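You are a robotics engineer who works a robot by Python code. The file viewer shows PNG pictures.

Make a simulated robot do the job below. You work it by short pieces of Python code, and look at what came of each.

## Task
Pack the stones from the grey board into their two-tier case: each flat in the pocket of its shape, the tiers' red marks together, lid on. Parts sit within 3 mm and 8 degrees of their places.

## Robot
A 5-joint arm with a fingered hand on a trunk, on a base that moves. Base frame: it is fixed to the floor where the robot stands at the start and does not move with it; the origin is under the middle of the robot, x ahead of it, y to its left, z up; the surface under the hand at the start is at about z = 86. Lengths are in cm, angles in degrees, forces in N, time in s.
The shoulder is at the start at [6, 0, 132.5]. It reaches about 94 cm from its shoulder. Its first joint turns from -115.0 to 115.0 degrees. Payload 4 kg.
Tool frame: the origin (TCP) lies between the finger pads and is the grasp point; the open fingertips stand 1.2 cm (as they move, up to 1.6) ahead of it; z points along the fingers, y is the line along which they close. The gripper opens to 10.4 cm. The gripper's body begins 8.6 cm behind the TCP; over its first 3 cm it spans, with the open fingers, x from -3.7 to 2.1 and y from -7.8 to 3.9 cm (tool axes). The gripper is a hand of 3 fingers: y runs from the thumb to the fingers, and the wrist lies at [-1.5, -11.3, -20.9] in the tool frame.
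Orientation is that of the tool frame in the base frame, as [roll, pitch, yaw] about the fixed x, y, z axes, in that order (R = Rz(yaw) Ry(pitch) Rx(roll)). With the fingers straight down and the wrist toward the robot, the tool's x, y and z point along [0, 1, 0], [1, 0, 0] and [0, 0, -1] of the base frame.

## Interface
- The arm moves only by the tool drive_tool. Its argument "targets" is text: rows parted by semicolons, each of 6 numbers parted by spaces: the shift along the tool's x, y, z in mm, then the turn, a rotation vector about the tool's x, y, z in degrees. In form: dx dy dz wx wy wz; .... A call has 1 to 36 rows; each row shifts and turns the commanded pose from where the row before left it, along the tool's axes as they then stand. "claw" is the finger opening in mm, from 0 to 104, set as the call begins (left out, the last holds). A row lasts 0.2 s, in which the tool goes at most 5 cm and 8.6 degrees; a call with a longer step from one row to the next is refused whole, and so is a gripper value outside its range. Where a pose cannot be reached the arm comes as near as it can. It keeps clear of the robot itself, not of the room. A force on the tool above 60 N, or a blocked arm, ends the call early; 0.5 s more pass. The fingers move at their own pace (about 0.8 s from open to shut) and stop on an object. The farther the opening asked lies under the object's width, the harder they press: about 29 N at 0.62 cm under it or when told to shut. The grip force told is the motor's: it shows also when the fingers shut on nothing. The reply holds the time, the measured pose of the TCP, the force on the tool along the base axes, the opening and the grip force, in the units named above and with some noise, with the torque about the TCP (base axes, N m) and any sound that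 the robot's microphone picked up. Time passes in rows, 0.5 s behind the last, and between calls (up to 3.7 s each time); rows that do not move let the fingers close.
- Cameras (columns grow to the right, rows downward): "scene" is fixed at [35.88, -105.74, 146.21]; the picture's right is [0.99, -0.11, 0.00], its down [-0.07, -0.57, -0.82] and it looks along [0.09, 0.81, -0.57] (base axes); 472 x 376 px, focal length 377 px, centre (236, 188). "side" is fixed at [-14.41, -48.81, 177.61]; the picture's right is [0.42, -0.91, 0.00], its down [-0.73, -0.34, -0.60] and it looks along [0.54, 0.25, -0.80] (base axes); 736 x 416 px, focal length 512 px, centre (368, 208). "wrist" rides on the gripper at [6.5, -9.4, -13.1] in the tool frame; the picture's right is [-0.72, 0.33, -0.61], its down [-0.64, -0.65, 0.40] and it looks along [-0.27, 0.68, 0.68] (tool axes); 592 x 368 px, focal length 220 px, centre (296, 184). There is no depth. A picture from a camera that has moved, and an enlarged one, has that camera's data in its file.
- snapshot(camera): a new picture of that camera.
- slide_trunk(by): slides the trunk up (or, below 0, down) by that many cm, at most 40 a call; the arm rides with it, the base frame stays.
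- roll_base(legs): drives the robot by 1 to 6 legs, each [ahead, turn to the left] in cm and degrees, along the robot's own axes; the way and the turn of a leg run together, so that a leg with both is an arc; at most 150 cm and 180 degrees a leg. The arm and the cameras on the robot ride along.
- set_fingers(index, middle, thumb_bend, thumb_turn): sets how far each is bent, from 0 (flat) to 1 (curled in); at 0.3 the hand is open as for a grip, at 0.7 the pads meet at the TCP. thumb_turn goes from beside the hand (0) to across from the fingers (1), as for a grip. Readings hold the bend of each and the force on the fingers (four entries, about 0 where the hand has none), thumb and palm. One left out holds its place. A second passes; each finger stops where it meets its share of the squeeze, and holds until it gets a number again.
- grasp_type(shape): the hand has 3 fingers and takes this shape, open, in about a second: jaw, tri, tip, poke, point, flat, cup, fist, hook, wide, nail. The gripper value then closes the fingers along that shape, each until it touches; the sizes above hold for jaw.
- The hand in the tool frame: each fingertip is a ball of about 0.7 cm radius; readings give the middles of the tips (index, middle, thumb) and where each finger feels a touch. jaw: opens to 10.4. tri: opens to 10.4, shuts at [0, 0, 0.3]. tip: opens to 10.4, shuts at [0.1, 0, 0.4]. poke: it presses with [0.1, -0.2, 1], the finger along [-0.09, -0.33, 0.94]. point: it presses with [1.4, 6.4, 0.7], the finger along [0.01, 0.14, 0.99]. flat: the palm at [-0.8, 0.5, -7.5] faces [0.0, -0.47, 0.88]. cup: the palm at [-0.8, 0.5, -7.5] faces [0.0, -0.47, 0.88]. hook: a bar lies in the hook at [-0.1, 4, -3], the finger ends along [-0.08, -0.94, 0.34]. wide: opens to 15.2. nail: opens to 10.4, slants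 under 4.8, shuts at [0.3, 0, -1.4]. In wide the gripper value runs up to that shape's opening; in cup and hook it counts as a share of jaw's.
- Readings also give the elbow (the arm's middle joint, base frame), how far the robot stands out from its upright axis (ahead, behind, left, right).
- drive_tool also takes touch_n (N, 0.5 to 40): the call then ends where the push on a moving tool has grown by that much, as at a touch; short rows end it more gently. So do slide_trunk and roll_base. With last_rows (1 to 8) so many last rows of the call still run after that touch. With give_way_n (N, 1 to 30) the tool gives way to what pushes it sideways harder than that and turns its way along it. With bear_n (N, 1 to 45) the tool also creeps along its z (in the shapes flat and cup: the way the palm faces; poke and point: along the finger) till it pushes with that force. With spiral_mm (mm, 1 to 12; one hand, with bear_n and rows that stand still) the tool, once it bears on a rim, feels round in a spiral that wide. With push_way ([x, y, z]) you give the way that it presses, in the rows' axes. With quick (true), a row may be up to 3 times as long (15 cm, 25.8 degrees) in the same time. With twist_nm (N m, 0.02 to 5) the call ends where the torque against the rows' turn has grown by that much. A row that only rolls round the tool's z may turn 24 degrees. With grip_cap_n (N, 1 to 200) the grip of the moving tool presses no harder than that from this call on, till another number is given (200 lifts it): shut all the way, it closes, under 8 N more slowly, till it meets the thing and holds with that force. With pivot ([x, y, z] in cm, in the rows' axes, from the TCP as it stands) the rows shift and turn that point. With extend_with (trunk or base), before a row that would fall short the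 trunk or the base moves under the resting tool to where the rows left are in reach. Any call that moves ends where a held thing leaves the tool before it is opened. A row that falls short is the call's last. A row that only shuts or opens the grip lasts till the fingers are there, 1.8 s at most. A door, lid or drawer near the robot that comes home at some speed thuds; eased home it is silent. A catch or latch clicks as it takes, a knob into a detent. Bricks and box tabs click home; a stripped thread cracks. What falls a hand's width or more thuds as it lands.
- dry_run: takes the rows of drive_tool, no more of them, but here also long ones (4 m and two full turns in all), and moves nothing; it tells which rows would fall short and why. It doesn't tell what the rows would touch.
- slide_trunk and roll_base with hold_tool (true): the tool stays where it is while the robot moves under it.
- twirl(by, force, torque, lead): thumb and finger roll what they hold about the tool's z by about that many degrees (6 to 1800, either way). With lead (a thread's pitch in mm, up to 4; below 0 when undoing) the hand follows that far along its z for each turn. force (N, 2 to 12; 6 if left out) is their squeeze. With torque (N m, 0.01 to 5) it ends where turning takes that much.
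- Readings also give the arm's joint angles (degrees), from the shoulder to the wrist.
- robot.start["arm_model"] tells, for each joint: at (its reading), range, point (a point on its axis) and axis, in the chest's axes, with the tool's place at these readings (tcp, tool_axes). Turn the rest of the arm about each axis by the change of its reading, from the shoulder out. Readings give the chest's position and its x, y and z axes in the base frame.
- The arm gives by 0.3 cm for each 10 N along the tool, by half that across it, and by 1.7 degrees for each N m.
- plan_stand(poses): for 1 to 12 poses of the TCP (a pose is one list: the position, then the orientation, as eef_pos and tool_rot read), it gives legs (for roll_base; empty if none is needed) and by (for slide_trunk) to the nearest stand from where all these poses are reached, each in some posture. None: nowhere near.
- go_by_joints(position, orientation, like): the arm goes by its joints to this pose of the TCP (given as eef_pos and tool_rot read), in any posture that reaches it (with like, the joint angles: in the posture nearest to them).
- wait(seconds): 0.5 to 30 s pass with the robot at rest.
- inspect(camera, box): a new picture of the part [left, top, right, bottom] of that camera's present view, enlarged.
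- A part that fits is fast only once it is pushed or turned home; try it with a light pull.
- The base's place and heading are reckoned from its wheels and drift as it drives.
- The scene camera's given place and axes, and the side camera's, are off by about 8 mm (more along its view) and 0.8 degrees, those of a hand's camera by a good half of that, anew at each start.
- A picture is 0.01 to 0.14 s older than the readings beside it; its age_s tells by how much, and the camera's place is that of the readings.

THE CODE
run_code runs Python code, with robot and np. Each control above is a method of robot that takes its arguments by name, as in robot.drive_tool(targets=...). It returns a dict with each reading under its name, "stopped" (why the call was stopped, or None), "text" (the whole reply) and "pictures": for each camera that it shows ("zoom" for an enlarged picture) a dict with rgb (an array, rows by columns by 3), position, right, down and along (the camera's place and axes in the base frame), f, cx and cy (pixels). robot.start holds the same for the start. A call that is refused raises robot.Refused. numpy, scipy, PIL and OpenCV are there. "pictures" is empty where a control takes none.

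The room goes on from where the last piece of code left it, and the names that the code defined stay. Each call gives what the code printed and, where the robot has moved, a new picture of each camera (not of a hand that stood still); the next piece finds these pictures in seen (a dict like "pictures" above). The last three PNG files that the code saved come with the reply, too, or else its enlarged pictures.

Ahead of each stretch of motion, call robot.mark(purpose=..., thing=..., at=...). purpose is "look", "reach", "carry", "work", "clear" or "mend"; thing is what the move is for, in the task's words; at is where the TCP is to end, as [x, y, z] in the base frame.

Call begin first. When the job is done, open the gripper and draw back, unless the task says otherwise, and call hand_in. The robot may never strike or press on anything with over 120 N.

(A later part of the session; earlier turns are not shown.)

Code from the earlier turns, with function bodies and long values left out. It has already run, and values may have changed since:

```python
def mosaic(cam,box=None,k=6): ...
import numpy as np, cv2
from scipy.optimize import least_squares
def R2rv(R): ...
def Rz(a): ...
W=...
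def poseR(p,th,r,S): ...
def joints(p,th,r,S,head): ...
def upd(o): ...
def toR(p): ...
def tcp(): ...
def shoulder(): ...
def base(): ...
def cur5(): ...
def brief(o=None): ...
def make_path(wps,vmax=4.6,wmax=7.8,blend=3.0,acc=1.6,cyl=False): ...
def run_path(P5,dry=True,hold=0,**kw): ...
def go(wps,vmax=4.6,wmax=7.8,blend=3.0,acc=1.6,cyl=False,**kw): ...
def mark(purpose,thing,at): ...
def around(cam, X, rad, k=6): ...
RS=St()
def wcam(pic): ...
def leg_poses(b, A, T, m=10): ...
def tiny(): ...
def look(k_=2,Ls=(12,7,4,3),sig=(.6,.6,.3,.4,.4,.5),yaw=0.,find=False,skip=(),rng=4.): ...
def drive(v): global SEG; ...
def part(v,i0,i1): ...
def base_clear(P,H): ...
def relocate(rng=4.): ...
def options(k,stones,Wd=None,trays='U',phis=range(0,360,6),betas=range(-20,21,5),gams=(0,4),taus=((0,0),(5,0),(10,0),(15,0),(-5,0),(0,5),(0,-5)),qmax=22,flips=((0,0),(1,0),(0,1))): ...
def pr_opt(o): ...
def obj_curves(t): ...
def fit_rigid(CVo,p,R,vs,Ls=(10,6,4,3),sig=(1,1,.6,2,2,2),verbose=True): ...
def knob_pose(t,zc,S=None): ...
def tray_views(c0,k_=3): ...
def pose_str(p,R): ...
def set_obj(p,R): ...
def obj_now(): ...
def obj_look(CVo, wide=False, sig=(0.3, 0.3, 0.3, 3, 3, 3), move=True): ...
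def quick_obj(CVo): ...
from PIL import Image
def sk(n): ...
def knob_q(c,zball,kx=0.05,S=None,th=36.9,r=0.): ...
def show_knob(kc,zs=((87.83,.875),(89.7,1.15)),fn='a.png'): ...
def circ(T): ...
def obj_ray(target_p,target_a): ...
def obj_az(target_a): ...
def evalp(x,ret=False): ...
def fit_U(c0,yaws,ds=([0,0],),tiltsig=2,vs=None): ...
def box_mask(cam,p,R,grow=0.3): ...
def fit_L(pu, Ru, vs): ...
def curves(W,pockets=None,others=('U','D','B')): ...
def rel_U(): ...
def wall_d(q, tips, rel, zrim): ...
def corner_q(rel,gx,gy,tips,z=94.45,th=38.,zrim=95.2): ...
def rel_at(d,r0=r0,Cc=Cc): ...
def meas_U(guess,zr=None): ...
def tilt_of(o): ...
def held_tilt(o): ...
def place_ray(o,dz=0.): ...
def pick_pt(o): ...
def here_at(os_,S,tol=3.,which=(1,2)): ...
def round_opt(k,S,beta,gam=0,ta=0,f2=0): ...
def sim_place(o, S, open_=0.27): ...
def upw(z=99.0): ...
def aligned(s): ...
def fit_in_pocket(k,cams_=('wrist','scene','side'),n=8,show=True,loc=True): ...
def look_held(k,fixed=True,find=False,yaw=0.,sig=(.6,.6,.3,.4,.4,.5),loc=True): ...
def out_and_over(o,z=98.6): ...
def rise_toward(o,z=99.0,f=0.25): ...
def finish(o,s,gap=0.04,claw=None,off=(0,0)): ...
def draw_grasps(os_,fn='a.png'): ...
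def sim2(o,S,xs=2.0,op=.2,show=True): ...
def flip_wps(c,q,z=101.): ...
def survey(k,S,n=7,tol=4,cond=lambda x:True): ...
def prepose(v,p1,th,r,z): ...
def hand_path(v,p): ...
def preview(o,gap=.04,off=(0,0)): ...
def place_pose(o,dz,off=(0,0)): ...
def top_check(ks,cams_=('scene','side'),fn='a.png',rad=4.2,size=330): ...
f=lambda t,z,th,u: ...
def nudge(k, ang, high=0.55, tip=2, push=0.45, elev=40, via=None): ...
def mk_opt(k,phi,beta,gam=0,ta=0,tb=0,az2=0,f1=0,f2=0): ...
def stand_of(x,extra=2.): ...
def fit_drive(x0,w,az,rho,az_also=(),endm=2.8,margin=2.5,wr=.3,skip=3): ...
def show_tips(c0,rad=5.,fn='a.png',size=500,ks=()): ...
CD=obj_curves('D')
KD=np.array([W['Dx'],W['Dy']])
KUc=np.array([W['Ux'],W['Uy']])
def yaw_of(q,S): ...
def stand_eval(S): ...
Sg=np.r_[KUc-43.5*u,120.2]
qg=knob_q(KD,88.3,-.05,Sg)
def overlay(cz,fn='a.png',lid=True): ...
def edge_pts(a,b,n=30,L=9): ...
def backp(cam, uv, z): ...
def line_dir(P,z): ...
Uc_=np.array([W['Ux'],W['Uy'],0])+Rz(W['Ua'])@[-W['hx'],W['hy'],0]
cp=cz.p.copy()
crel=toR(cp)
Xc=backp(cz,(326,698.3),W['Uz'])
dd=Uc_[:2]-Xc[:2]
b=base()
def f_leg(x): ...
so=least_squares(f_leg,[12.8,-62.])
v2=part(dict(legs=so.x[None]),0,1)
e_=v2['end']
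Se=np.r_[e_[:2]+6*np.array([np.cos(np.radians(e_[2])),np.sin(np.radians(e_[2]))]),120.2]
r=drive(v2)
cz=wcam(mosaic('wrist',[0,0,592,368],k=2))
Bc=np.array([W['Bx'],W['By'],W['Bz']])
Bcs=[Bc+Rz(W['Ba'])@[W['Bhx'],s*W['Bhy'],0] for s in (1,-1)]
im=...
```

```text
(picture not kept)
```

```python
tiny()
RS.et[:2]+=[-.38,.35]
print(shoulder(),stand_eval(shoulder()),RS.tips.tolist())
for e in RS.log:
    T=np.array(e['fingertips'])
    if 1.0<e['gripper_width']<2.2 and e['grip_force']>5 and 150<e['time_s']<330 and abs(e['eef_pos'][2])>0:
        print(e['time_s'],np.round(e['eef_pos'],1),e['gripper_width'],e['grip_force'],e['finger forces'],T.tolist(),circ(T),e['contact_force'])
tiny()
```

```text
[  3.54 -19.6  119.9 ] (np.float64(-0.2679302245499877), [np.float64(66.5), np.float64(32.5), np.float64(32.4)]) [[0.67, 2.4, 0.44], [-1.09, 2.52, 0.45], [0.06, -2.54, 0.28]]
223.8 [47.5 24.2 89. ] 1.11 22.4 [17.7, 9.2, 0.0, 0.1, 23.9, 0.0] [[0.49, 1.19, 0.41], [-1.14, 1.02, 0.42], [0.09, -1.34, 0.16]] [-0.21  0.    1.38] [-0.2, -0.2, -3.4]
225.3 [47.3 24.4 91.6] 1.06 22.1 [14.5, 9.2, 0.0, 0.0, 26.8, 0.0] [[0.76, 1.17, 0.25], [-1.04, 1.11, 0.41], [-0.08, -1.29, 0.18]] [-0.11  0.09  1.38] [-0.2, 0.6, -5.0]
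227.0 [47.4 24.4 97.6] 1.11 21.6 [17.7, 9.7, 0.0, 0.1, 29.5, 0.0] [[0.76, 1.17, 0.25], [-1.04, 1.11, 0.41], [0.11, -1.19, 0.21]] [-0.11  0.14  1.35] [-0.4, 0.2, -5.8]
227.5 [47.4 24.3 97.6] 1.11 22.0 [17.7, 9.6, 0.0, 0.0, 29.5, 0.0] [[0.76, 1.17, 0.25], [-1.04, 1.11, 0.41], [0.11, -1.19, 0.21]] [-0.11  0.14  1.35] [1.1, 0.1, -5.8]
228.0 [47.4 24.3 97.6] 1.11 22.3 [17.6, 9.7, 0.0, 0.0, 29.6, 0.0] [[0.76, 1.17, 0.25], [-1.04, 1.11, 0.41], [0.11, -1.19, 0.21]] [-0.11  0.14  1.35] [0.1, -0.2, -6.1]
228.5 [47.4 24.3 97.6] 1.11 21.9 [18.2, 10.1, 0.0, 0.0, 29.6, 0.1] [[0.76, 1.17, 0.25], [-1.04, 1.11, 0.41], [0.11, -1.19, 0.21]] [-0.11  0.14  1.35] [0.1, 0.0, -5.3]
229.1 [47.4 24.3 97.6] 1.05 22.2 [22.8, 13.4, 0.0, 0.2, 34.5, 0.0] [[0.61, 1.2, 0.31], [-1.06, 0.93, 0.39], [0.19, -1.33, 0.22]] [-0.05  0.01  1.36] [-0.6, -0.1, -5.7]
229.8 [47.4 24.3 97.6] 1.03 22.5 [22.1, 12.4, 0.1, 0.0, 31.3, 0.0] [[0.61, 1.2, 0.31], [-1.06, 0.93, 0.39], [0.12, -1.25, 0.18]] [-0.06  0.06  1.32] [-0.2, -0.8, -6.1]
230.4 [47.4 24.3 97.6] 1.1 22.3 [20.0, 13.8, 0.0, 0.0, 32.8, 0.1] [[0.41, 1.04, 0.34], [-1.11, 1.12, 0.42], [0.12, -1.25, 0.18]] [-0.41 -0.02  1.34] [0.8, -0.1, -6.6]
231.2 [47.4 24.4 97.6] 1.14 22.2 [12.4, 10.1, 0.0, 0.0, 31.5, 0.0] [[0.32, 1.07, 0.23], [-1.11, 1.12, 0.42], [0.08, -1.33, 0.23]] [-0.44 -0.07  1.36] [-0.7, 0.2, -5.6]
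231.8 [47.4 24.4 97.6] 1.12 22.0 [10.9, 11.7, 0.0, 0.1, 30.5, 0.0] [[0.56, 0.91, 0.29], [-1.13, 1.24, 0.38], [-0.04, -1.32, 0.28]] [-0.5  -0.    1.39] [-0.4, -0.2, -5.6]
232.6 [47.4 24.4 97.6] 1.12 21.8 [11.0, 11.6, 0.0, 0.0, 30.4, 0.0] [[0.56, 0.91, 0.29], [-1.13, 1.24, 0.38], [-0.14, -1.28, 0.2]] [-0.49  0.04  1.36] [0.0, 0.6, -6.3]
233.2 [47.4 24.4 97.6] 1.13 22.6 [11.4, 12.4, 0.0, 0.0, 29.9, 0.0] [[0.73, 0.88, 0.2], [-1.04, 1.22, 0.44], [-0.14, -1.28, 0.2]] [-0.35  0.06  1.35] [1.0, -0.1, -5.7]
236.1 [47.3 24.8 89.1] 1.18 21.4 [13.7, 14.2, 0.0, 0.1, 26.3, 0.0] [[0.73, 0.92, 0.28], [-0.98, 1.2, 0.36], [0.15, -1.3, 0.32]] [-0.3   0.    1.38] [0.5, 0.4, -5.5]
236.7 [47.3 25.  89. ] 1.19 22.2 [14.2, 14.3, 0.0, 0.0, 27.0, 0.0] [[0.73, 0.92, 0.28], [-0.97, 1.17, 0.31], [0.17, -1.42, 0.23]] [-0.28 -0.07  1.42] [-0.1, -0.3, -4.7]
242.2 [47.4 24.6 89.2] 1.52 10.0 [7.0, 4.9, 0.1, 0.1, 7.6, 0.1] [[0.6, 1.22, 0.26], [-1.15, 1.31, 0.28], [0.16, -1.48, 0.13]] [-0.34 -0.01  1.55] [0.8, 0.4, 0.4]
244.2 [47.4 24.7 90.6] 1.2 12.1 [8.1, 6.6, 0.0, 0.0, 12.4, 0.0] [[0.62, 1.0, 0.31], [-1.15, 1.19, 0.4], [0.1, -1.35, 0.22]] [-0.38 -0.01  1.42] [-0.5, -1.1, -5.3]
245.0 [47.3 24.6 90.8] 1.23 9.1 [5.0, 4.3, 0.0, 0.1, 6.9, 0.1] [[0.62, 1.0, 0.31], [-1.15, 1.19, 0.4], [0.01, -1.4, 0.17]] [-0.38 -0.02  1.43] [-0.7, -0.7, -6.0]
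245.8 [47.3 24.6 90.8] 1.06 5.9 [3.8, 4.9, 0.0, 0.1, 5.9, 0.0] [[0.54, 0.96, 0.37], [-1.15, 1.19, 0.4], [0.14, -1.38, 0.31]] [-0.46 -0.07  1.44] [-0.8, 0.5, -6.0]
246.6 [47.3 24.6 90.8] 1.29 12.5 [3.5, 5.3, 0.1, 0.0, 6.3, 0.0] [[0.56, 0.98, 0.24], [-1.0, 1.22, 0.37], [0.02, -1.36, 0.16]] [-0.39 -0.03  1.39] [-0.5, -0.7, -5.7]
247.4 [47.3 24.6 90.8] 1.07 7.6 [4.3, 5.2, 0.1, 0.1, 7.5, 0.0] [[0.59, 0.91, 0.26], [-1.12, 1.09, 0.38], [0.01, -1.24, 0.35]] [-0.37  0.02  1.31] [0.5, -0.2, -5.4]
248.7 [47.3 24.6 90.8] 1.12 8.2 [2.2, 6.1, 0.0, 0.1, 7.4, 0.0] [[0.74, 0.97, 0.43], [-0.99, 1.18, 0.54], [-0.1, -1.49, 0.38]] [-0.26 -0.06  1.44] [-0.2, -0.4, -4.8]
257.0 [45.3 23.  88.9] 1.19 15.2 [13.7, 7.7, 0.0, 0.0, 18.2, 0.0] [[0.56, 1.23, 0.36], [-0.98, 0.61, 0.29], [0.07, -1.58, 0.24]] [ 0.22 -0.16  1.43] [-1.4, -1.0, 0.2]
at 531 s; pictures: z.png
```

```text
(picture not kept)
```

```python
tiny()
q=knob_q(KD,88.3,-.18); pre=q+[0,0,3.6,0,0]; mid=q+[0,0,7.5,0,0]
c=cur5(); 
mark('reach','lid',q)
P5=make_path([mid,pre],cyl=60); print(len(P5),P5[::3].round(1))
r=run_path(P5,claw=38); RS.claw=38; brief()
cz,inl=look(yaw=.5); print(inl,RS.locn,RS.locsd); brief(); print(shoulder(),stand_eval(shoulder()))
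show_knob(np.r_[KD,88.9],zs=((87.03,.875),(89.7,1.15)))
tiny()
```

```text
14 [[ 65.2 -42.8  98.9  37.    0.3]
 [ 68.2 -31.8  98.3  37.    0.2]
 [ 71.7 -18.8  97.5  36.9   0.1]
 [ 75.2  -5.8  96.7  36.9   0. ]
 [ 77.4   2.1  93.1  36.9   0. ]]
t 534.7 stop: None | tcp [77.3   2.24 92.19] th,r [36.8  0.1] yaw_y 15.3 F [-0.1, 0.1, 0.0] w 3.79 grip 0.0 ff [0.1, 0.0, 0.0, 0.1, 0.1, 0.0] base [ -1.8 -22.4  27.9] Sz 119.8
1.0 50 0.09
t 534.7 stop: None | tcp [77.15  1.91 92.21] th,r [36.8  0.1] yaw_y 15.2 F [-0.1, 0.1, 0.0] w 3.79 grip 0.0 ff [0.1, 0.0, 0.0, 0.1, 0.1, 0.0] base [ -1.9 -22.7  27.9] Sz 119.8
[  3.38 -19.89 119.92] (np.float64(-0.12595966078353849), [np.float64(66.7), np.float64(32.8), np.float64(32.7)])
at 535 s; pictures: scene, wrist, side, a.png, z.png
```

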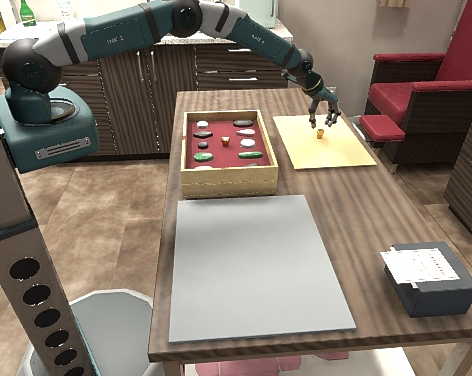

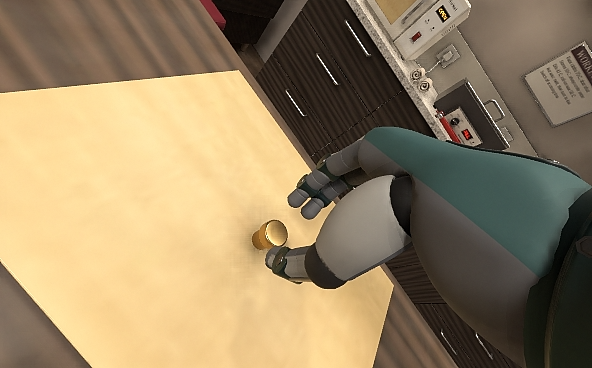

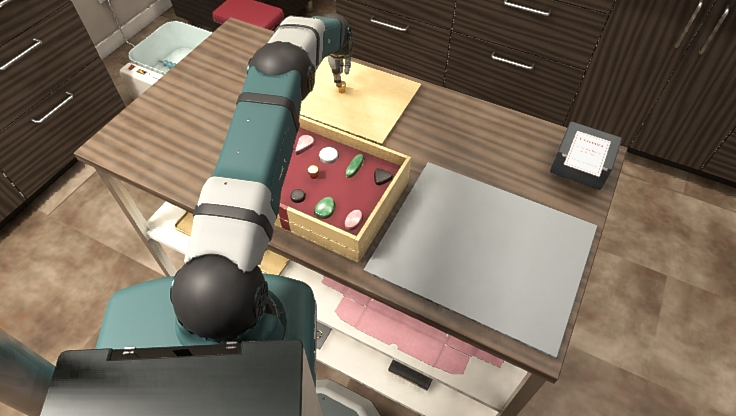

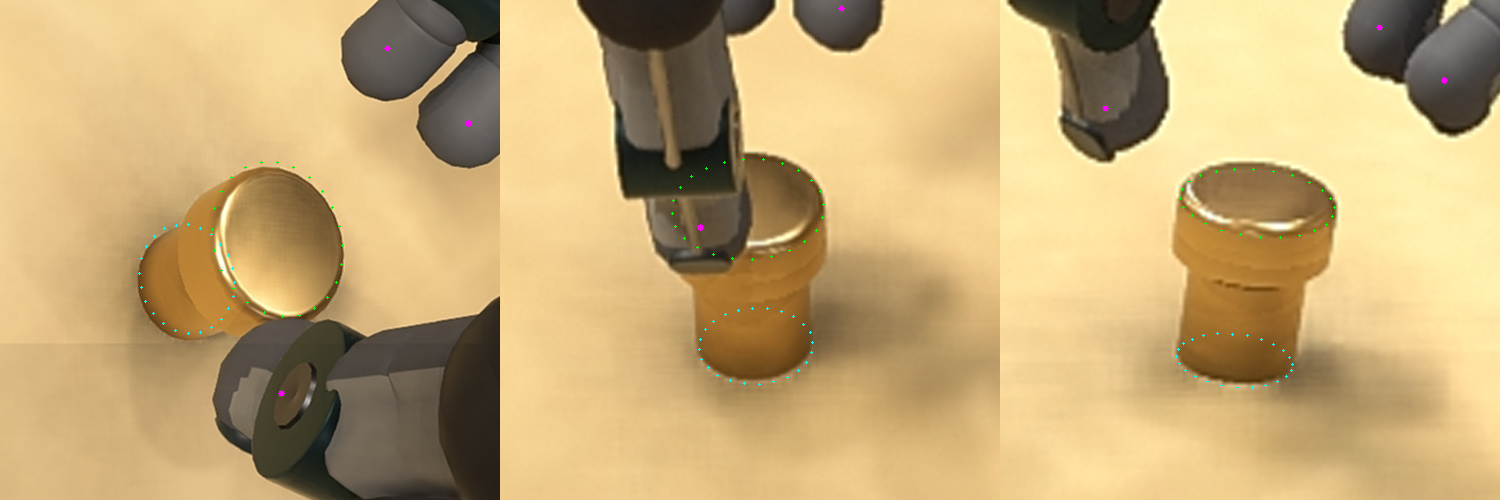

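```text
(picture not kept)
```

```python
tiny()
q=knob_q(KD-[.05,0],88.3,-.13); c=cur5(); print((q-c).round(2))
mid=q.copy(); mid[2]=c[2]-1.0
mark('reach','lid',q)
r=go([mid,q],vmax=1.5,acc=.8,blend=.6); brief()
cz,inl=look(); print(inl,RS.locn,RS.locsd); brief()
p,R=tcp(); print('knob in tool',(R.T@(np.r_[KD,88.3]-p)).round(2),RS.tips.tolist())
show_knob(np.r_[KD,88.9],zs=((87.03,.875),(89.7,1.15)))
tiny()
```

```text
[ 0.23  0.19 -3.53  0.1  -0.1 ]
t 536.0 stop: None | tcp [77.48  2.03 88.74] th,r [37.1  0.1] yaw_y 15.3 F [-0.3, 0.5, -0.4] w 3.79 grip 0.0 ff [0.1, 0.0, 0.0, 0.0, 0.1, 0.0] base [ -1.9 -22.7  27.9] Sz 119.8
1.0 39 0.09
t 536.0 stop: None | tcp [77.5   2.02 88.79] th,r [37.1  0.1] yaw_y 15.3 F [-0.3, 0.5, -0.4] w 3.79 grip 0.0 ff [0.1, 0.0, 0.0, 0.0, 0.1, 0.0] base [ -1.9 -22.7  27.9] Sz 119.8
knob in tool [-0.04 -0.04  0.49] [[0.68, 2.61, 0.33], [-1.09, 2.6, 0.41], [-0.02, -2.64, 0.41]]
at 536 s; pictures: scene, wrist, side, a.png, z.png
```

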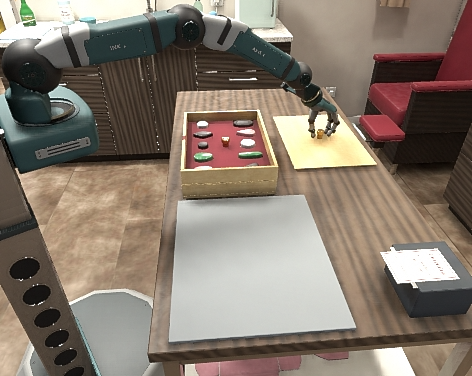

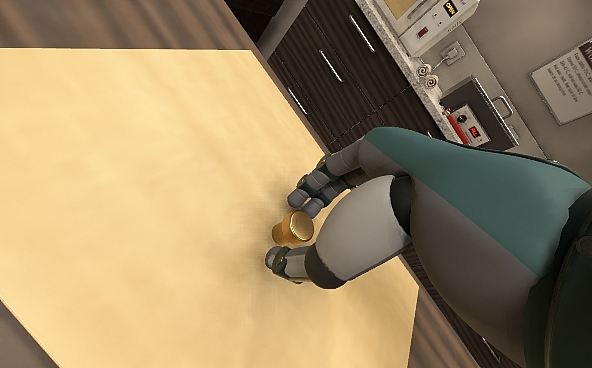

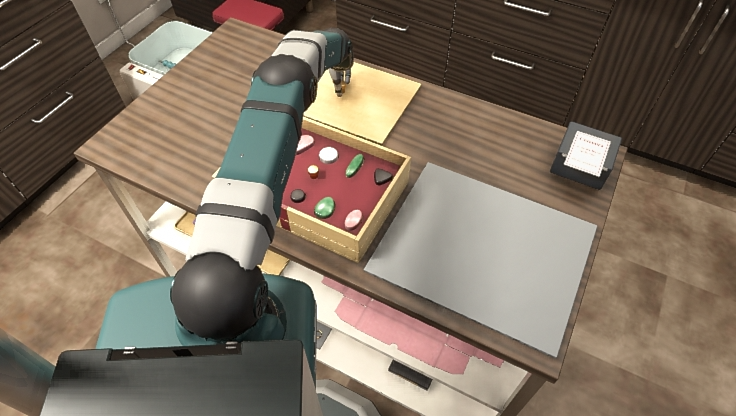

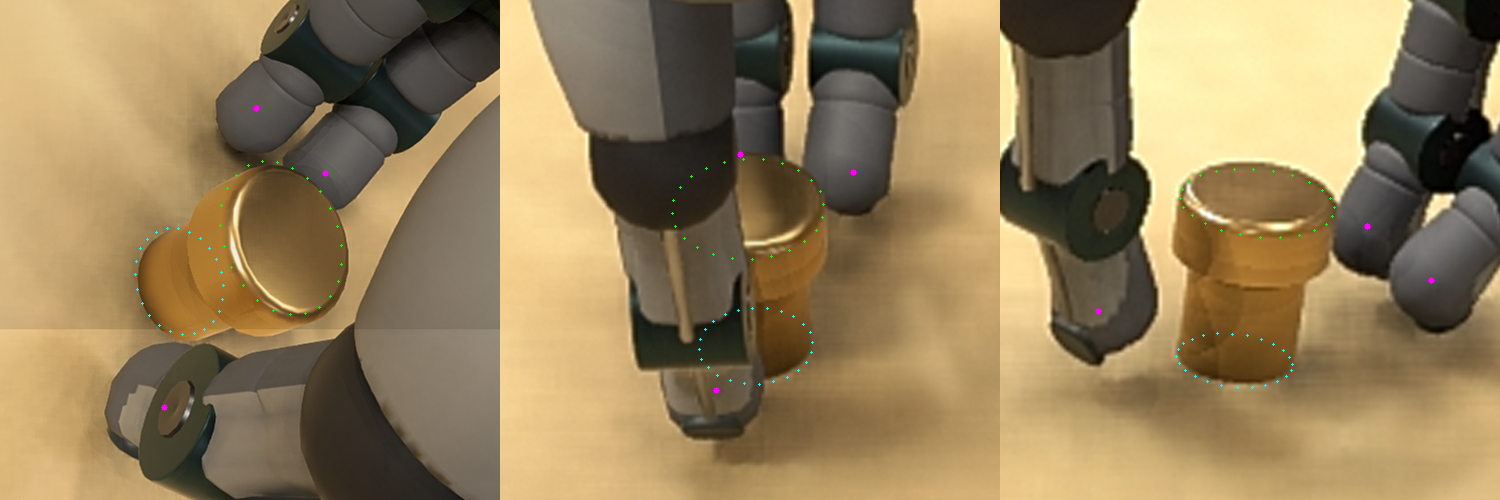

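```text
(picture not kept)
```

```python
tiny()
mark('reach','lid',q)
r=upd(robot.drive_tool(targets='0.4 0 1.6 0 0 0; 0 0 0 0 0 0; 0 0 0 0 0 0; 0 0 0 0 0 0',claw=0,grip_cap_n=14)); RS.claw=0; brief(); print(RS.tips.tolist(),circ(RS.tips),r.get('touch'))
c0=np.array([W['Dx'],W['Dy'],W['Dz']]); RS.obj=None; set_obj(c0,Rz(W['Da']))
pw,Rw=obj_look(CD,move=True)
show_knob(np.r_[pw[:2],88.9],zs=((87.03,.875),(89.7,1.15)))
tiny()
```

```text
t 537.3 stop: None | tcp [77.48  2.25 88.62] th,r [37.2  0.2] yaw_y 15.3 F [1.8, -1.0, 0.3] w 1.19 grip 2.4 ff [1.3, 1.0, 0.0, 0.0, 0.5, 0.0] base [ -1.9 -22.7  27.9] Sz 119.8
[[0.6, 1.17, 0.57], [-1.09, 0.96, 0.53], [0.0, -1.9, 0.37]] [-0.08 -0.29  1.61] [[0.22, 0.61, 0.25], [-0.7, 0.49, 0.46], [-0.13, -1.45, -0.31]]
rigid [ 0.   -0.    0.    0.    0.    0.01] [(43, 1.0)]
in-hand change [ 0.16  0.03 -0.09] [-0.11  0.14  0.02]
rigid [ 0. -0.  0. -0.  0. -0.] [(73, 0.68), (104, 1.0)]
world - wrist [ 0.   -0.18 -0.07] [ 0.15 -0.03 -0.02]
p [77.46  1.95 87.03] tilt [0.04 0.11] yaw-to-lower 0.82
in-hand change [-0.  0.  0.] [ 0.15 -0.03 -0.  ]
base [ -1.9 -22.8  27.8] clear 3.2
at 537 s; pictures: scene, wrist, side, a.png, z.png
```

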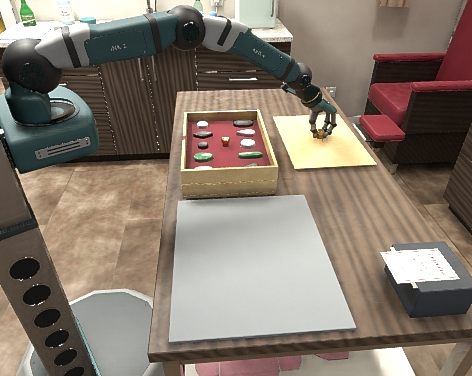

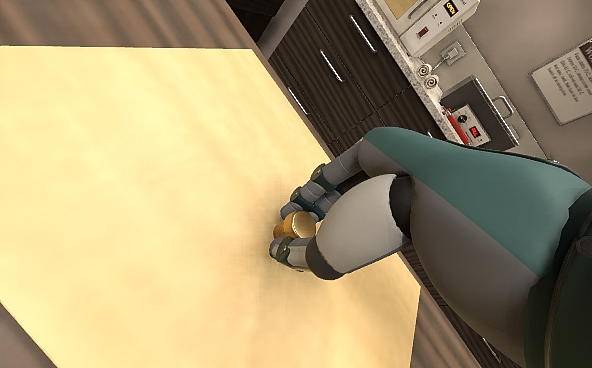

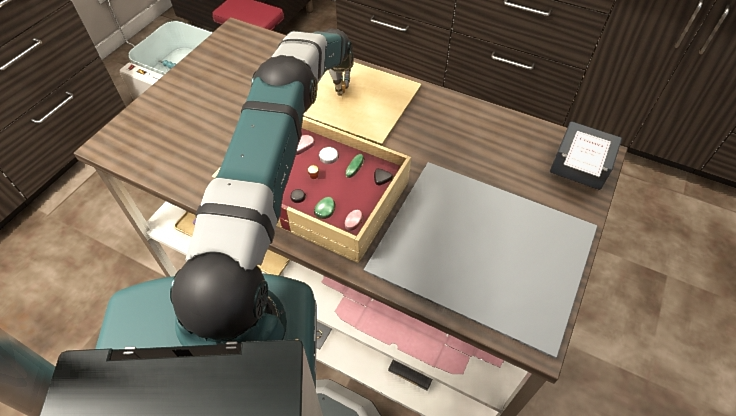

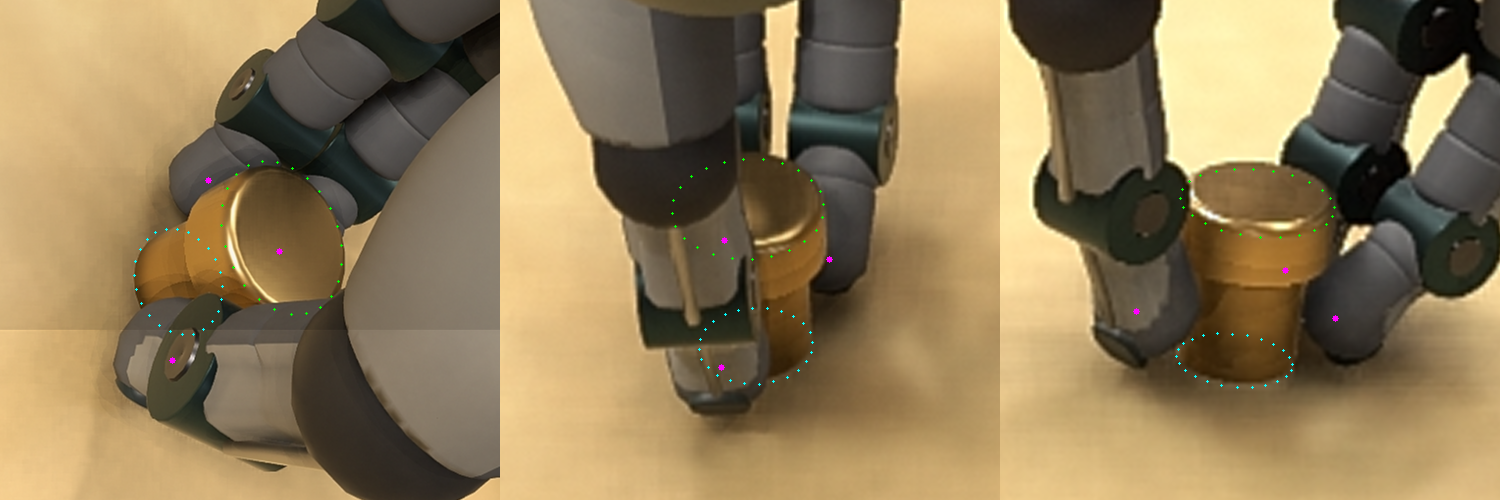

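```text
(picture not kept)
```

```python
tiny()
r=upd(robot.wait(seconds=0.6)); brief(); print(RS.tips.tolist(),circ(RS.tips),r.get('touch'))
quick_obj(CD)
show_knob(np.r_[pw[:2],88.9],zs=((87.03,.875),(89.7,1.15)))
tiny()
```

```text
t 537.9 stop: None | tcp [77.5   2.05 88.46] th,r [37.3  0. ] yaw_y 15.4 F [-2.0, 1.1, 0.1] w 0.98 grip 10.0 ff [6.2, 2.6, 0.0, 0.0, 9.3, 0.0] base [ -1.9 -22.8  27.8] Sz 119.8
[[0.61, 0.89, 0.39], [-1.08, 0.89, 0.39], [0.04, -1.74, 0.31]] [-0.24 -0.3   1.46] [[0.39, 0.45, 0.46], [-0.73, 0.59, 0.37], [-0.05, -1.28, -0.17]]
t 537.9 p [77.48  1.93 87.01] tilt [-0.32 -0.1 ] yaw-to-lower 0.82 43 [6.2, 2.6, 0.0, 0.0, 9.3, 0.0] [ 0.61 -1.08  0.04]
at 538 s; pictures: scene, wrist, side, a.png, z.png
```

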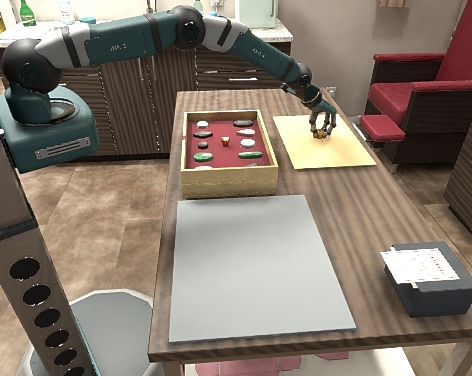

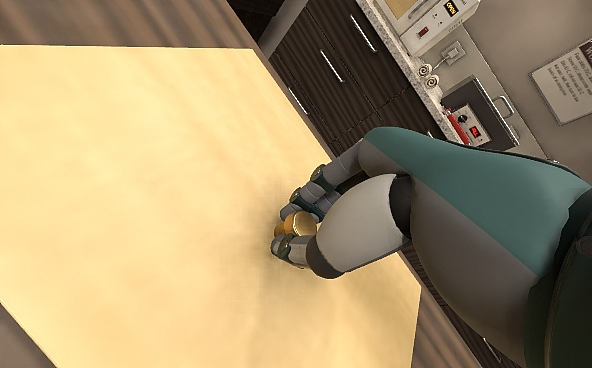

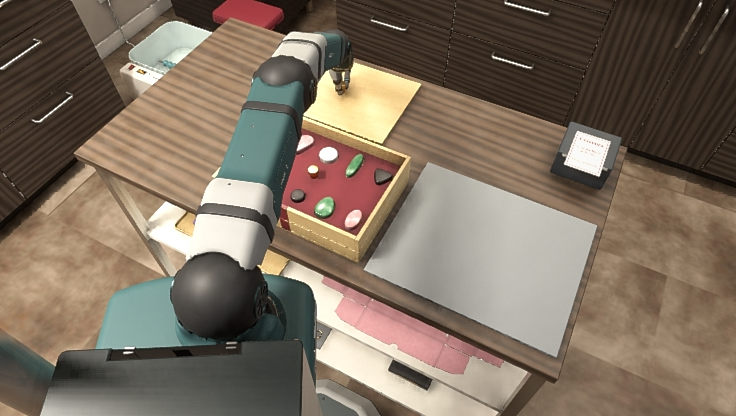

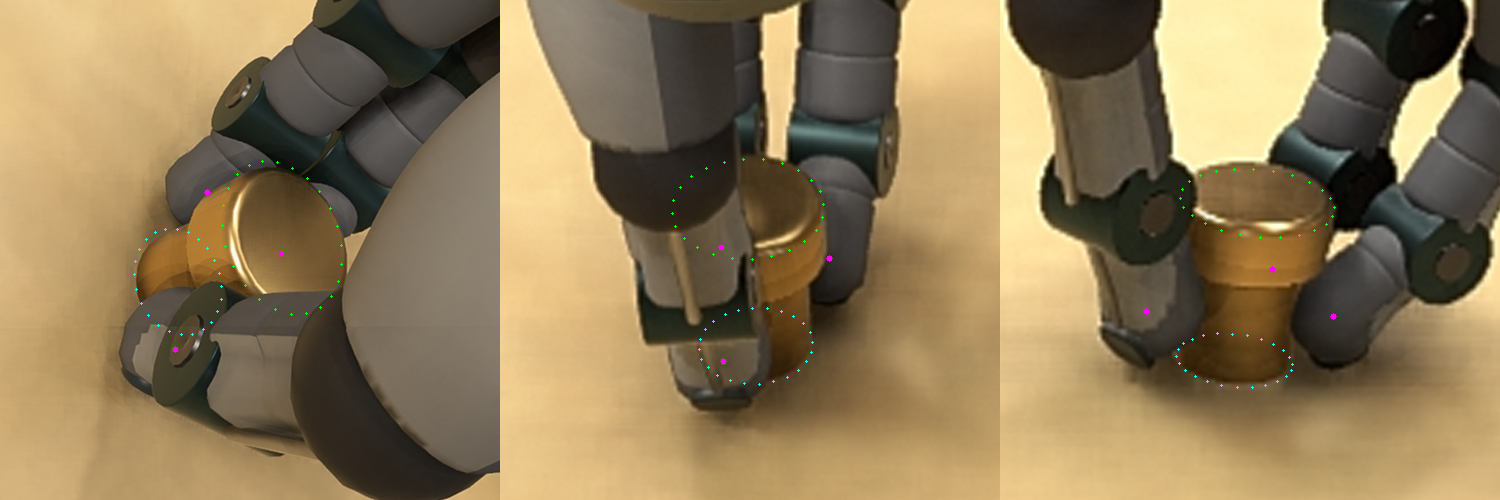

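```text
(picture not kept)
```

```python
tiny()
c=cur5(); a=c+[-.1,.05,2.0,0,0]
tgt=knob_q(KUc,88.2+7.9,-.2)
mark('carry','lid',tgt)
r=go([a],vmax=.7,acc=.25); brief(); print(RS.tips.tolist(),circ(RS.tips))
quick_obj(CD)
pw,Rw=obj_look(CD,move=False)
show_knob(np.r_[pw[:2],pw[2]+1.9],zs=((pw[2],.875),(pw[2]+2.7,1.15)))
tiny()
```

```text
t 539.5 stop: None | tcp [77.54  2.07 90.53] th,r [37.3 -0.1] yaw_y 15.5 F [-0.3, 0.7, -5.3] w 0.99 grip 13.9 ff [10.0, 5.4, 0.1, 0.0, 12.4, 0.1] base [ -1.8 -22.7  27.8] Sz 119.9
[[0.61, 0.93, 0.47], [-1.17, 0.87, 0.38], [0.04, -1.5, 0.17]] [-0.24 -0.15  1.38]
t 539.5 p [77.51  2.01 89.01] tilt [0.66 3.95] yaw-to-lower 0.86 43 [10.0, 5.4, 0.1, 0.0, 12.4, 0.1] [ 0.61 -1.17  0.04]
rigid [ 0.01 -0.04  0.01  0.08  0.09  0.09] [(43, 1.0)]
in-hand change [-0.11  0.   -0.03] [0.22 0.32 0.34]
rigid [-0. -0.  0. -0.  0. -0.] [(74, 0.66), (106, 0.98)]
world - wrist [-0.2   0.07  0.06] [ 0.13  0.09 -0.21]
p [77.34  1.97 89.1 ] tilt [1.01 4.36] yaw-to-lower 1.01
at 540 s; pictures: scene, wrist, side, a.png, z.png
```

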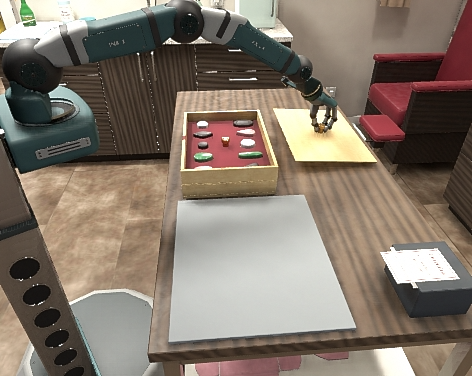

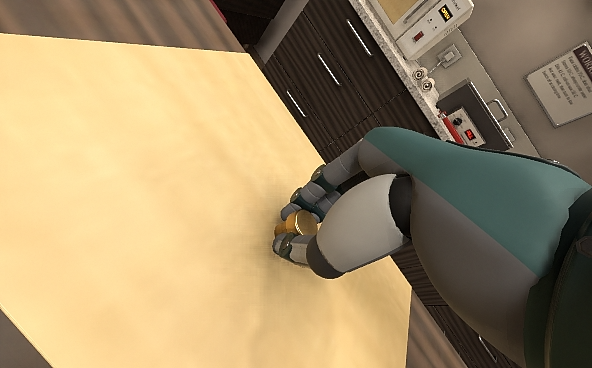

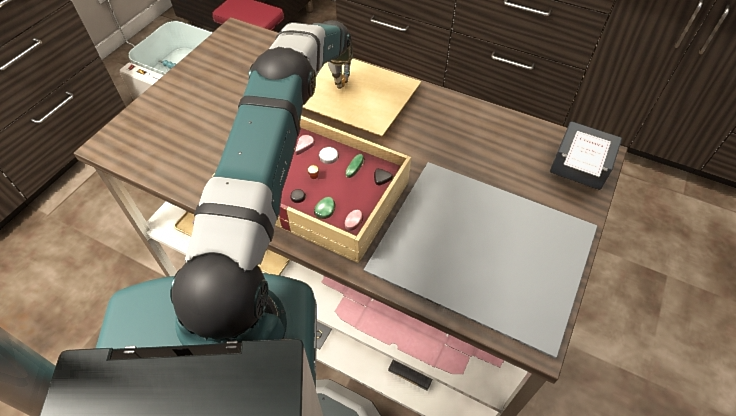

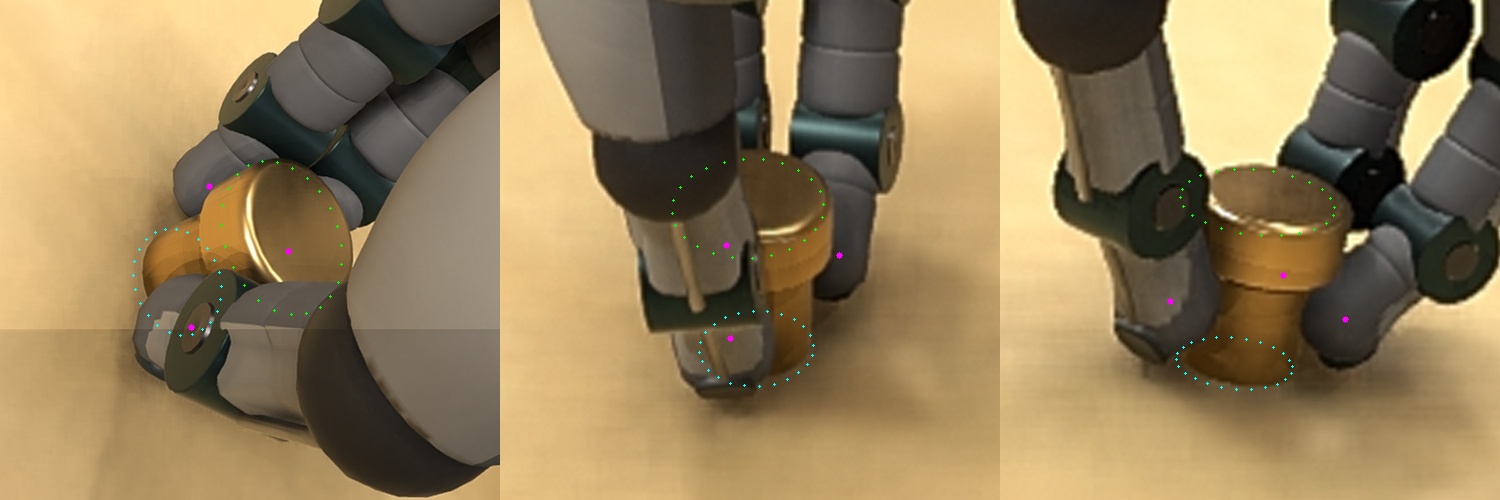

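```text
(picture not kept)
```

```python
tiny()
quick_obj(CD)
for i in range(3):
    r=upd(robot.wait(seconds=0.5)); quick_obj(CD); print(r['contact_force'],circ(RS.tips),r['grip_force'])
tiny()
```

```text
t 539.5 p [77.54  1.9  89.04] tilt [0.9  4.23] yaw-to-lower 1.17 43 [10.0, 5.4, 0.1, 0.0, 12.4, 0.1] [ 0.61 -1.17  0.04]
t 540.0 p [77.54  1.89 89.03] tilt [0.71 4.28] yaw-to-lower 1.03 43 [10.1, 5.5, 0.0, 0.0, 12.4, 0.0] [ 0.61 -1.17  0.04]
[0.0, 0.2, -5.7] [-0.24 -0.15  1.38] 14.5
t 540.5 p [77.54  1.88 89.02] tilt [0.53 4.24] yaw-to-lower 0.90 43 [10.0, 5.4, 0.0, 0.0, 12.5, 0.0] [ 0.61 -1.17  0.04]
[-0.1, -0.4, -5.3] [-0.24 -0.15  1.38] 14.2
t 541.0 p [77.54  1.89 89.02] tilt [0.53 4.23] yaw-to-lower 0.89 43 [10.2, 5.5, 0.0, 0.0, 12.4, 0.1] [ 0.61 -1.17  0.04]
[-0.3, -0.6, -4.8] [-0.24 -0.15  1.38] 13.6
at 541 s; pictures: scene, wrist, side, z.png
```

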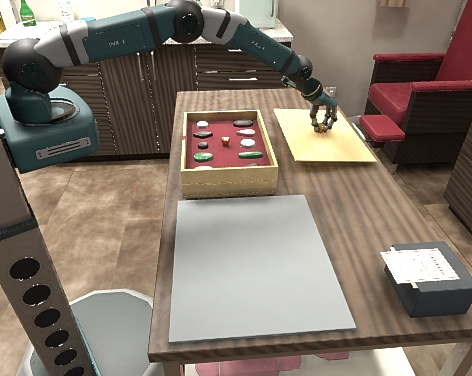

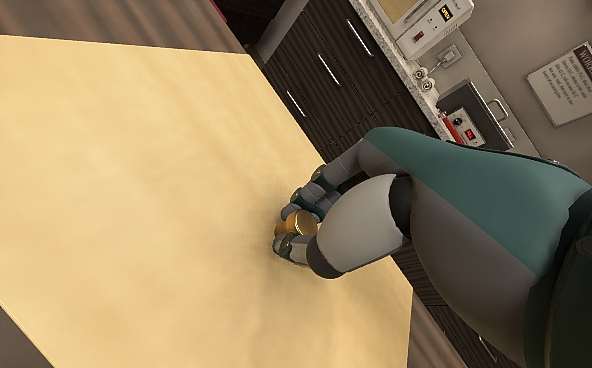

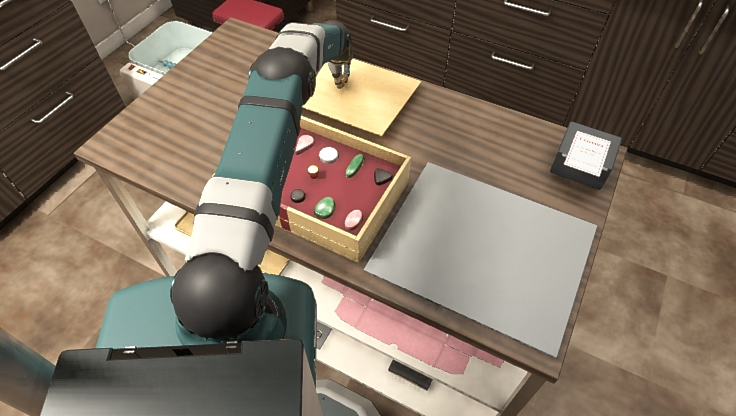

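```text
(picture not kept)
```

```python
tiny()
pw,Rw=obj_look(CD,move=True)
def lid_q(pos,yaw,ty=None,r=None,th=None):
    S=shoulder(); c=cur5(); o=RS.obj
    def pose(x):
        p=np.array(pos,float)
        for _ in range(4): R=poseR(p,x[0],x[1],S)[0]; p=pos-R@o['p']
        return p,R2rv(R@o['R']@Rz(-yaw))
    def f(x):
        e=pose(x)[1]; return [e[1]-ty if th is None else x[0]-th,e[2] if r is None else x[1]-r]
    x=least_squares(f,c[3:]).x; p,e=pose(x); return np.r_[p,x],e
qh,e=lid_q(np.r_[KUc,98.3],W['Ua'],ty=1.0); print(qh.round(2),e.round(2),joints(qh[:3],qh[3],qh[4],shoulder(),0))
qh0,e=lid_q(np.r_[KUc,98.3],W['Ua'],ty=1.0,r=cur5()[4]); print(qh0.round(2),e.round(2))
qs,e=lid_q(np.r_[KUc,94.9],W['Ua'],ty=0.,r=cur5()[4]); print(qs.round(2),e.round(2),joints(qs[:3],qs[3],qs[4],shoulder(),0)['D'])
c=cur5(); up_=np.r_[c[:2],qh0[2]+.3,qh0[3:]]
P5=make_path([up_,qh0],vmax=2.2,wmax=1.0,blend=4.,acc=.35); print(len(P5)); print(P5.round(2))
tiny()
```

```text
rigid [-0.    0.02 -0.01 -0.04 -0.05 -0.05] [(43, 1.0)]
in-hand change [0.01 0.   0.01] [-0.04  0.01 -0.  ]
rigid [-0.  0. -0.  0.  0.  0.] [(75, 0.68), (106, 0.98)]
world - wrist [-0.21  0.07  0.1 ] [ 0.23  0.01 -0.17]
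p [77.33  1.98 89.11] tilt [0.73 4.24] yaw-to-lower 0.72
in-hand change [-0.  0.  0.] [ 0.23  0.01 -0.  ]
base [ -2.1 -22.4  27.7] clear 3.4
[45.53 -7.36 99.79 40.47 -0.48] [1.28 1.   0.  ] {'q1': np.float64(-14.216316200299616), 'q2': np.float64(18.005367195819442), 'q4': np.float64(138.87224829995782), 'q6': np.float64(-17.342971646596226), 'q7': np.float64(-0.4774465291606206), 'D': np.float64(31.41291814534781)}
[45.53 -7.36 99.8  40.53 -0.09] [ 1.54  1.   -0.33]
[45.51 -7.37 96.39 41.56 -0.09] [ 1.79 -0.   -0.32] 31.21030286860124
26
[[ 77.33   2.15  90.84  37.28  -0.09]
 [ 77.33   2.15  91.41  37.48  -0.09]
 [ 77.33   2.15  92.31  37.8   -0.09]
 [ 77.33   2.15  93.54  38.23  -0.09]
 [ 77.33   2.15  95.11  38.78  -0.09]
 [ 77.33   2.15  97.01  39.44  -0.09]
 [ 77.05   2.06  99.07  40.17  -0.09]
 [ 75.38   1.56 100.03  40.51  -0.09]
 [ 73.37   0.96 100.06  40.53  -0.09]
 [ 71.36   0.36 100.04  40.53  -0.09]
 [ 69.35  -0.24 100.02  40.53  -0.09]
 [ 67.35  -0.84 100.    40.53  -0.09]
 [ 65.34  -1.44  99.98  40.53  -0.09]
 [ 63.33  -2.04  99.96  40.53  -0.09]
 [ 61.32  -2.64  99.94  40.53  -0.09]
 [ 59.32  -3.24  99.93  40.53  -0.09]
 [ 57.31  -3.84  99.91  40.53  -0.09]
 [ 55.3   -4.44  99.89  40.53  -0.09]
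 [ 53.29  -5.04  99.87  40.53  -0.09]
 [ 51.28  -5.64  99.85  40.53  -0.09]
 [ 49.53  -6.17  99.83  40.53  -0.09]
 [ 48.09  -6.6   99.82  40.53  -0.09]
 [ 46.97  -6.93  99.81  40.53  -0.09]
 [ 46.17  -7.17  99.8   40.53  -0.09]
 [ 45.69  -7.32  99.8   40.53  -0.09]
 [ 45.53  -7.36  99.8   40.53  -0.09]]
at 541 s; pictures: z.png
```

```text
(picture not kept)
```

```python
tiny()
qh1=(qh+qh0)/2; c=cur5(); up_=np.r_[c[:2],qh1[2]+.3,qh1[3:]]
P5=make_path([up_,qh1],vmax=2.2,wmax=1.0,blend=4.,acc=.35)
mark('carry','lid',qs)
r=run_path(P5,hold=1); brief(); print(RS.tips.tolist(),circ(RS.tips))
quick_obj(CD)
tiny()
```

```text
t 546.6 stop: None | tcp [ 45.48  -7.47 100.09] th,r [40.3 -0.4] yaw_y 14.4 F [-0.6, 0.0, -4.9] w 1.04 grip 14.1 ff [10.3, 5.6, 0.0, 0.0, 11.5, 0.1] base [ -2.1 -22.4  27.7] Sz 119.9
[[0.71, 0.85, 0.4], [-1.17, 0.87, 0.38], [0.08, -1.46, 0.15]] [-0.24 -0.13  1.37]
t 546.6 p [45.36 -7.66 98.61] tilt [3.45 1.18] yaw-to-lower -1.53 43 [10.3, 5.6, 0.0, 0.0, 11.5, 0.1] [ 0.71 -1.17  0.08]
at 547 s; pictures: scene, wrist, side, z.png
```

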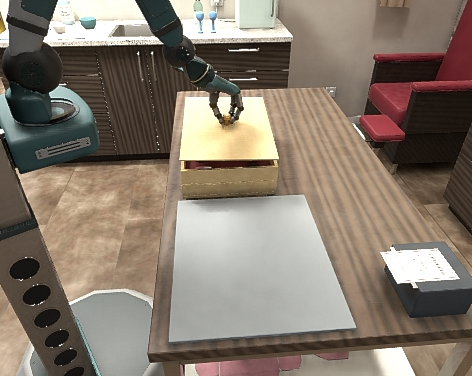

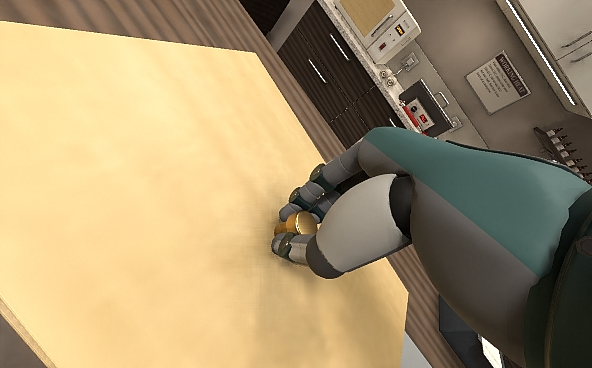

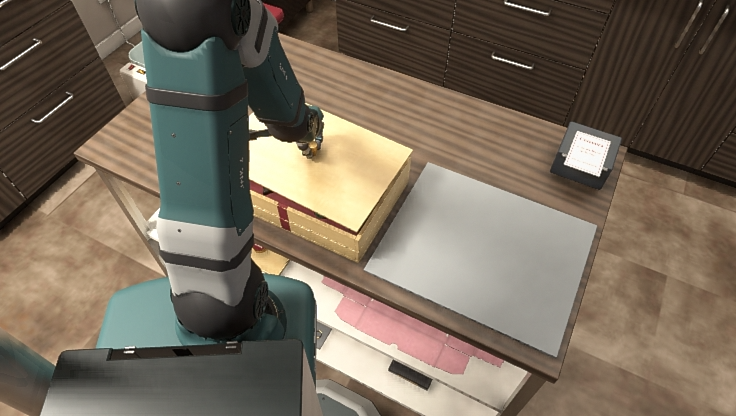

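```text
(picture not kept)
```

```python
tiny()
quick_obj(CD)
pw,Rw=obj_look(CD,move=False)
def lid_show(p,R,fn='d.png',rad=22,gam=1.):
    ims=[]
    for cam in (around('side',np.r_[KUc,95.],rad,k=4),around('scene',np.r_[KUc,95.],rad,k=6)):
        im=cam.rgb.copy()
        for P in cam.proj(CD['Drim'][0]@R.T+p): cv2.circle(im,tuple(np.round(P).astype(int)),1,(0,255,255),-1)
        for k_,(P_,T,N) in curves(W,[],('U',)).items():
            for P in cam.proj(P_): cv2.circle(im,tuple(np.round(P).astype(int)),1,(255,0,255),-1)
        ims.append(im)
    h=min(i.shape[0] for i in ims); ims=[cv2.resize(i,(int(i.shape[1]*h/i.shape[0]),h),interpolation=cv2.INTER_AREA) for i in ims]
    Image.fromarray(np.hstack(ims)).save(fn)
lid_show(pw,Rw)
tiny()
```

```text
t 546.6 p [45.35 -7.67 98.61] tilt [3.47 1.18] yaw-to-lower -1.53 43 [10.3, 5.6, 0.0, 0.0, 11.5, 0.1] [ 0.71 -1.17  0.08]
rigid [-0. -0.  0.  0.  0.  0.] [(43, 0.98)]
in-hand change [-0.   -0.    0.01] [-0.01 -0.   -0.05]
rigid [ 0. -0. -0. -0.  0.  0.] [(79, 0.71), (102, 0.87)]
world - wrist [ 0.66  0.16 -0.4 ] [0.42 0.08 0.43]
p [46.02 -7.51 98.2 ] tilt [3.87 1.28] yaw-to-lower -1.16
at 547 s; pictures: d.png, z.png
```

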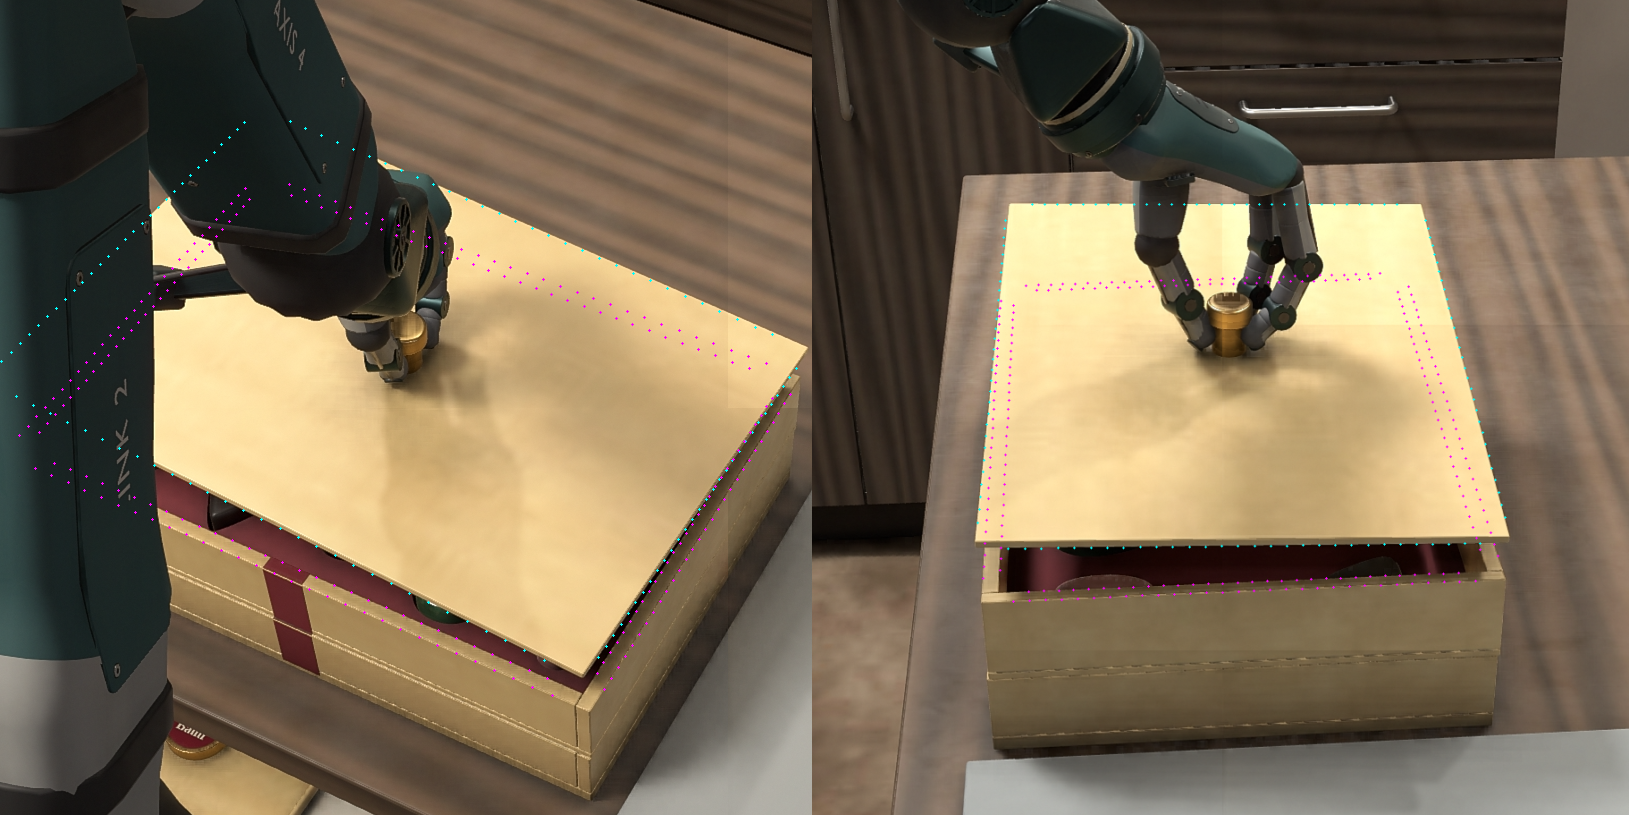

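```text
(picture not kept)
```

```python
tiny()
def corner_imgs(p,R,fn='a.png',rad=2.6,size=400,which=None):
    rows=[]; cams_=[]
    which=which or [('scene',(-1,-1)),('scene',(1,-1)),('scene',(-1,1)),('scene',(1,1)),('side',(-1,-1)),('side',(1,-1))]
    for cam,(sx,sy) in which:
        X=p+R@[sx*12.23,sy*17.7,0]; Xr=np.r_[KUc,W['Uz']]+Rz(W['Ua'])@[sx*W['hx'],sy*W['hy'],0]
        c0=(X+Xr)/2 if sy<0 else X
        c=around(cam,c0,rad+.5); uv=c.proj(c0); sc=rad*c.f/((c0-c.p)@c.R[:,2]); M=np.array([[size/(2*sc),0,size/2-uv[0]*size/(2*sc)],[0,size/(2*sc),size/2-uv[1]*size/(2*sc)]])
        im=cv2.warpAffine(c.rgb,M,(size,size),flags=cv2.INTER_CUBIC)
        for Y,col in ((X,(0,255,255)),(X+R@[0,0,-.28],(0,255,0)),(Xr,(255,0,255)),(Xr+Rz(W['Ua'])@[-sx*W['wall'],-sy*W['wall'],0],(255,0,255))):
            P=c.proj(Y); cv2.circle(im,tuple((M@[P[0],P[1],1]).round().astype(int)),2,col,-1)
        rows.append(im); cams_.append((c,M))
    while len(rows)%3: rows.append(np.zeros_like(rows[0]))
    Image.fromarray(np.vstack([np.hstack(rows[i:i+3]) for i in range(0,len(rows),3)])).save(fn); return cams_
CC=corner_imgs(pw,Rw,size=500)
tiny()
```

```text
at 547 s; pictures: a.png, z.png
```

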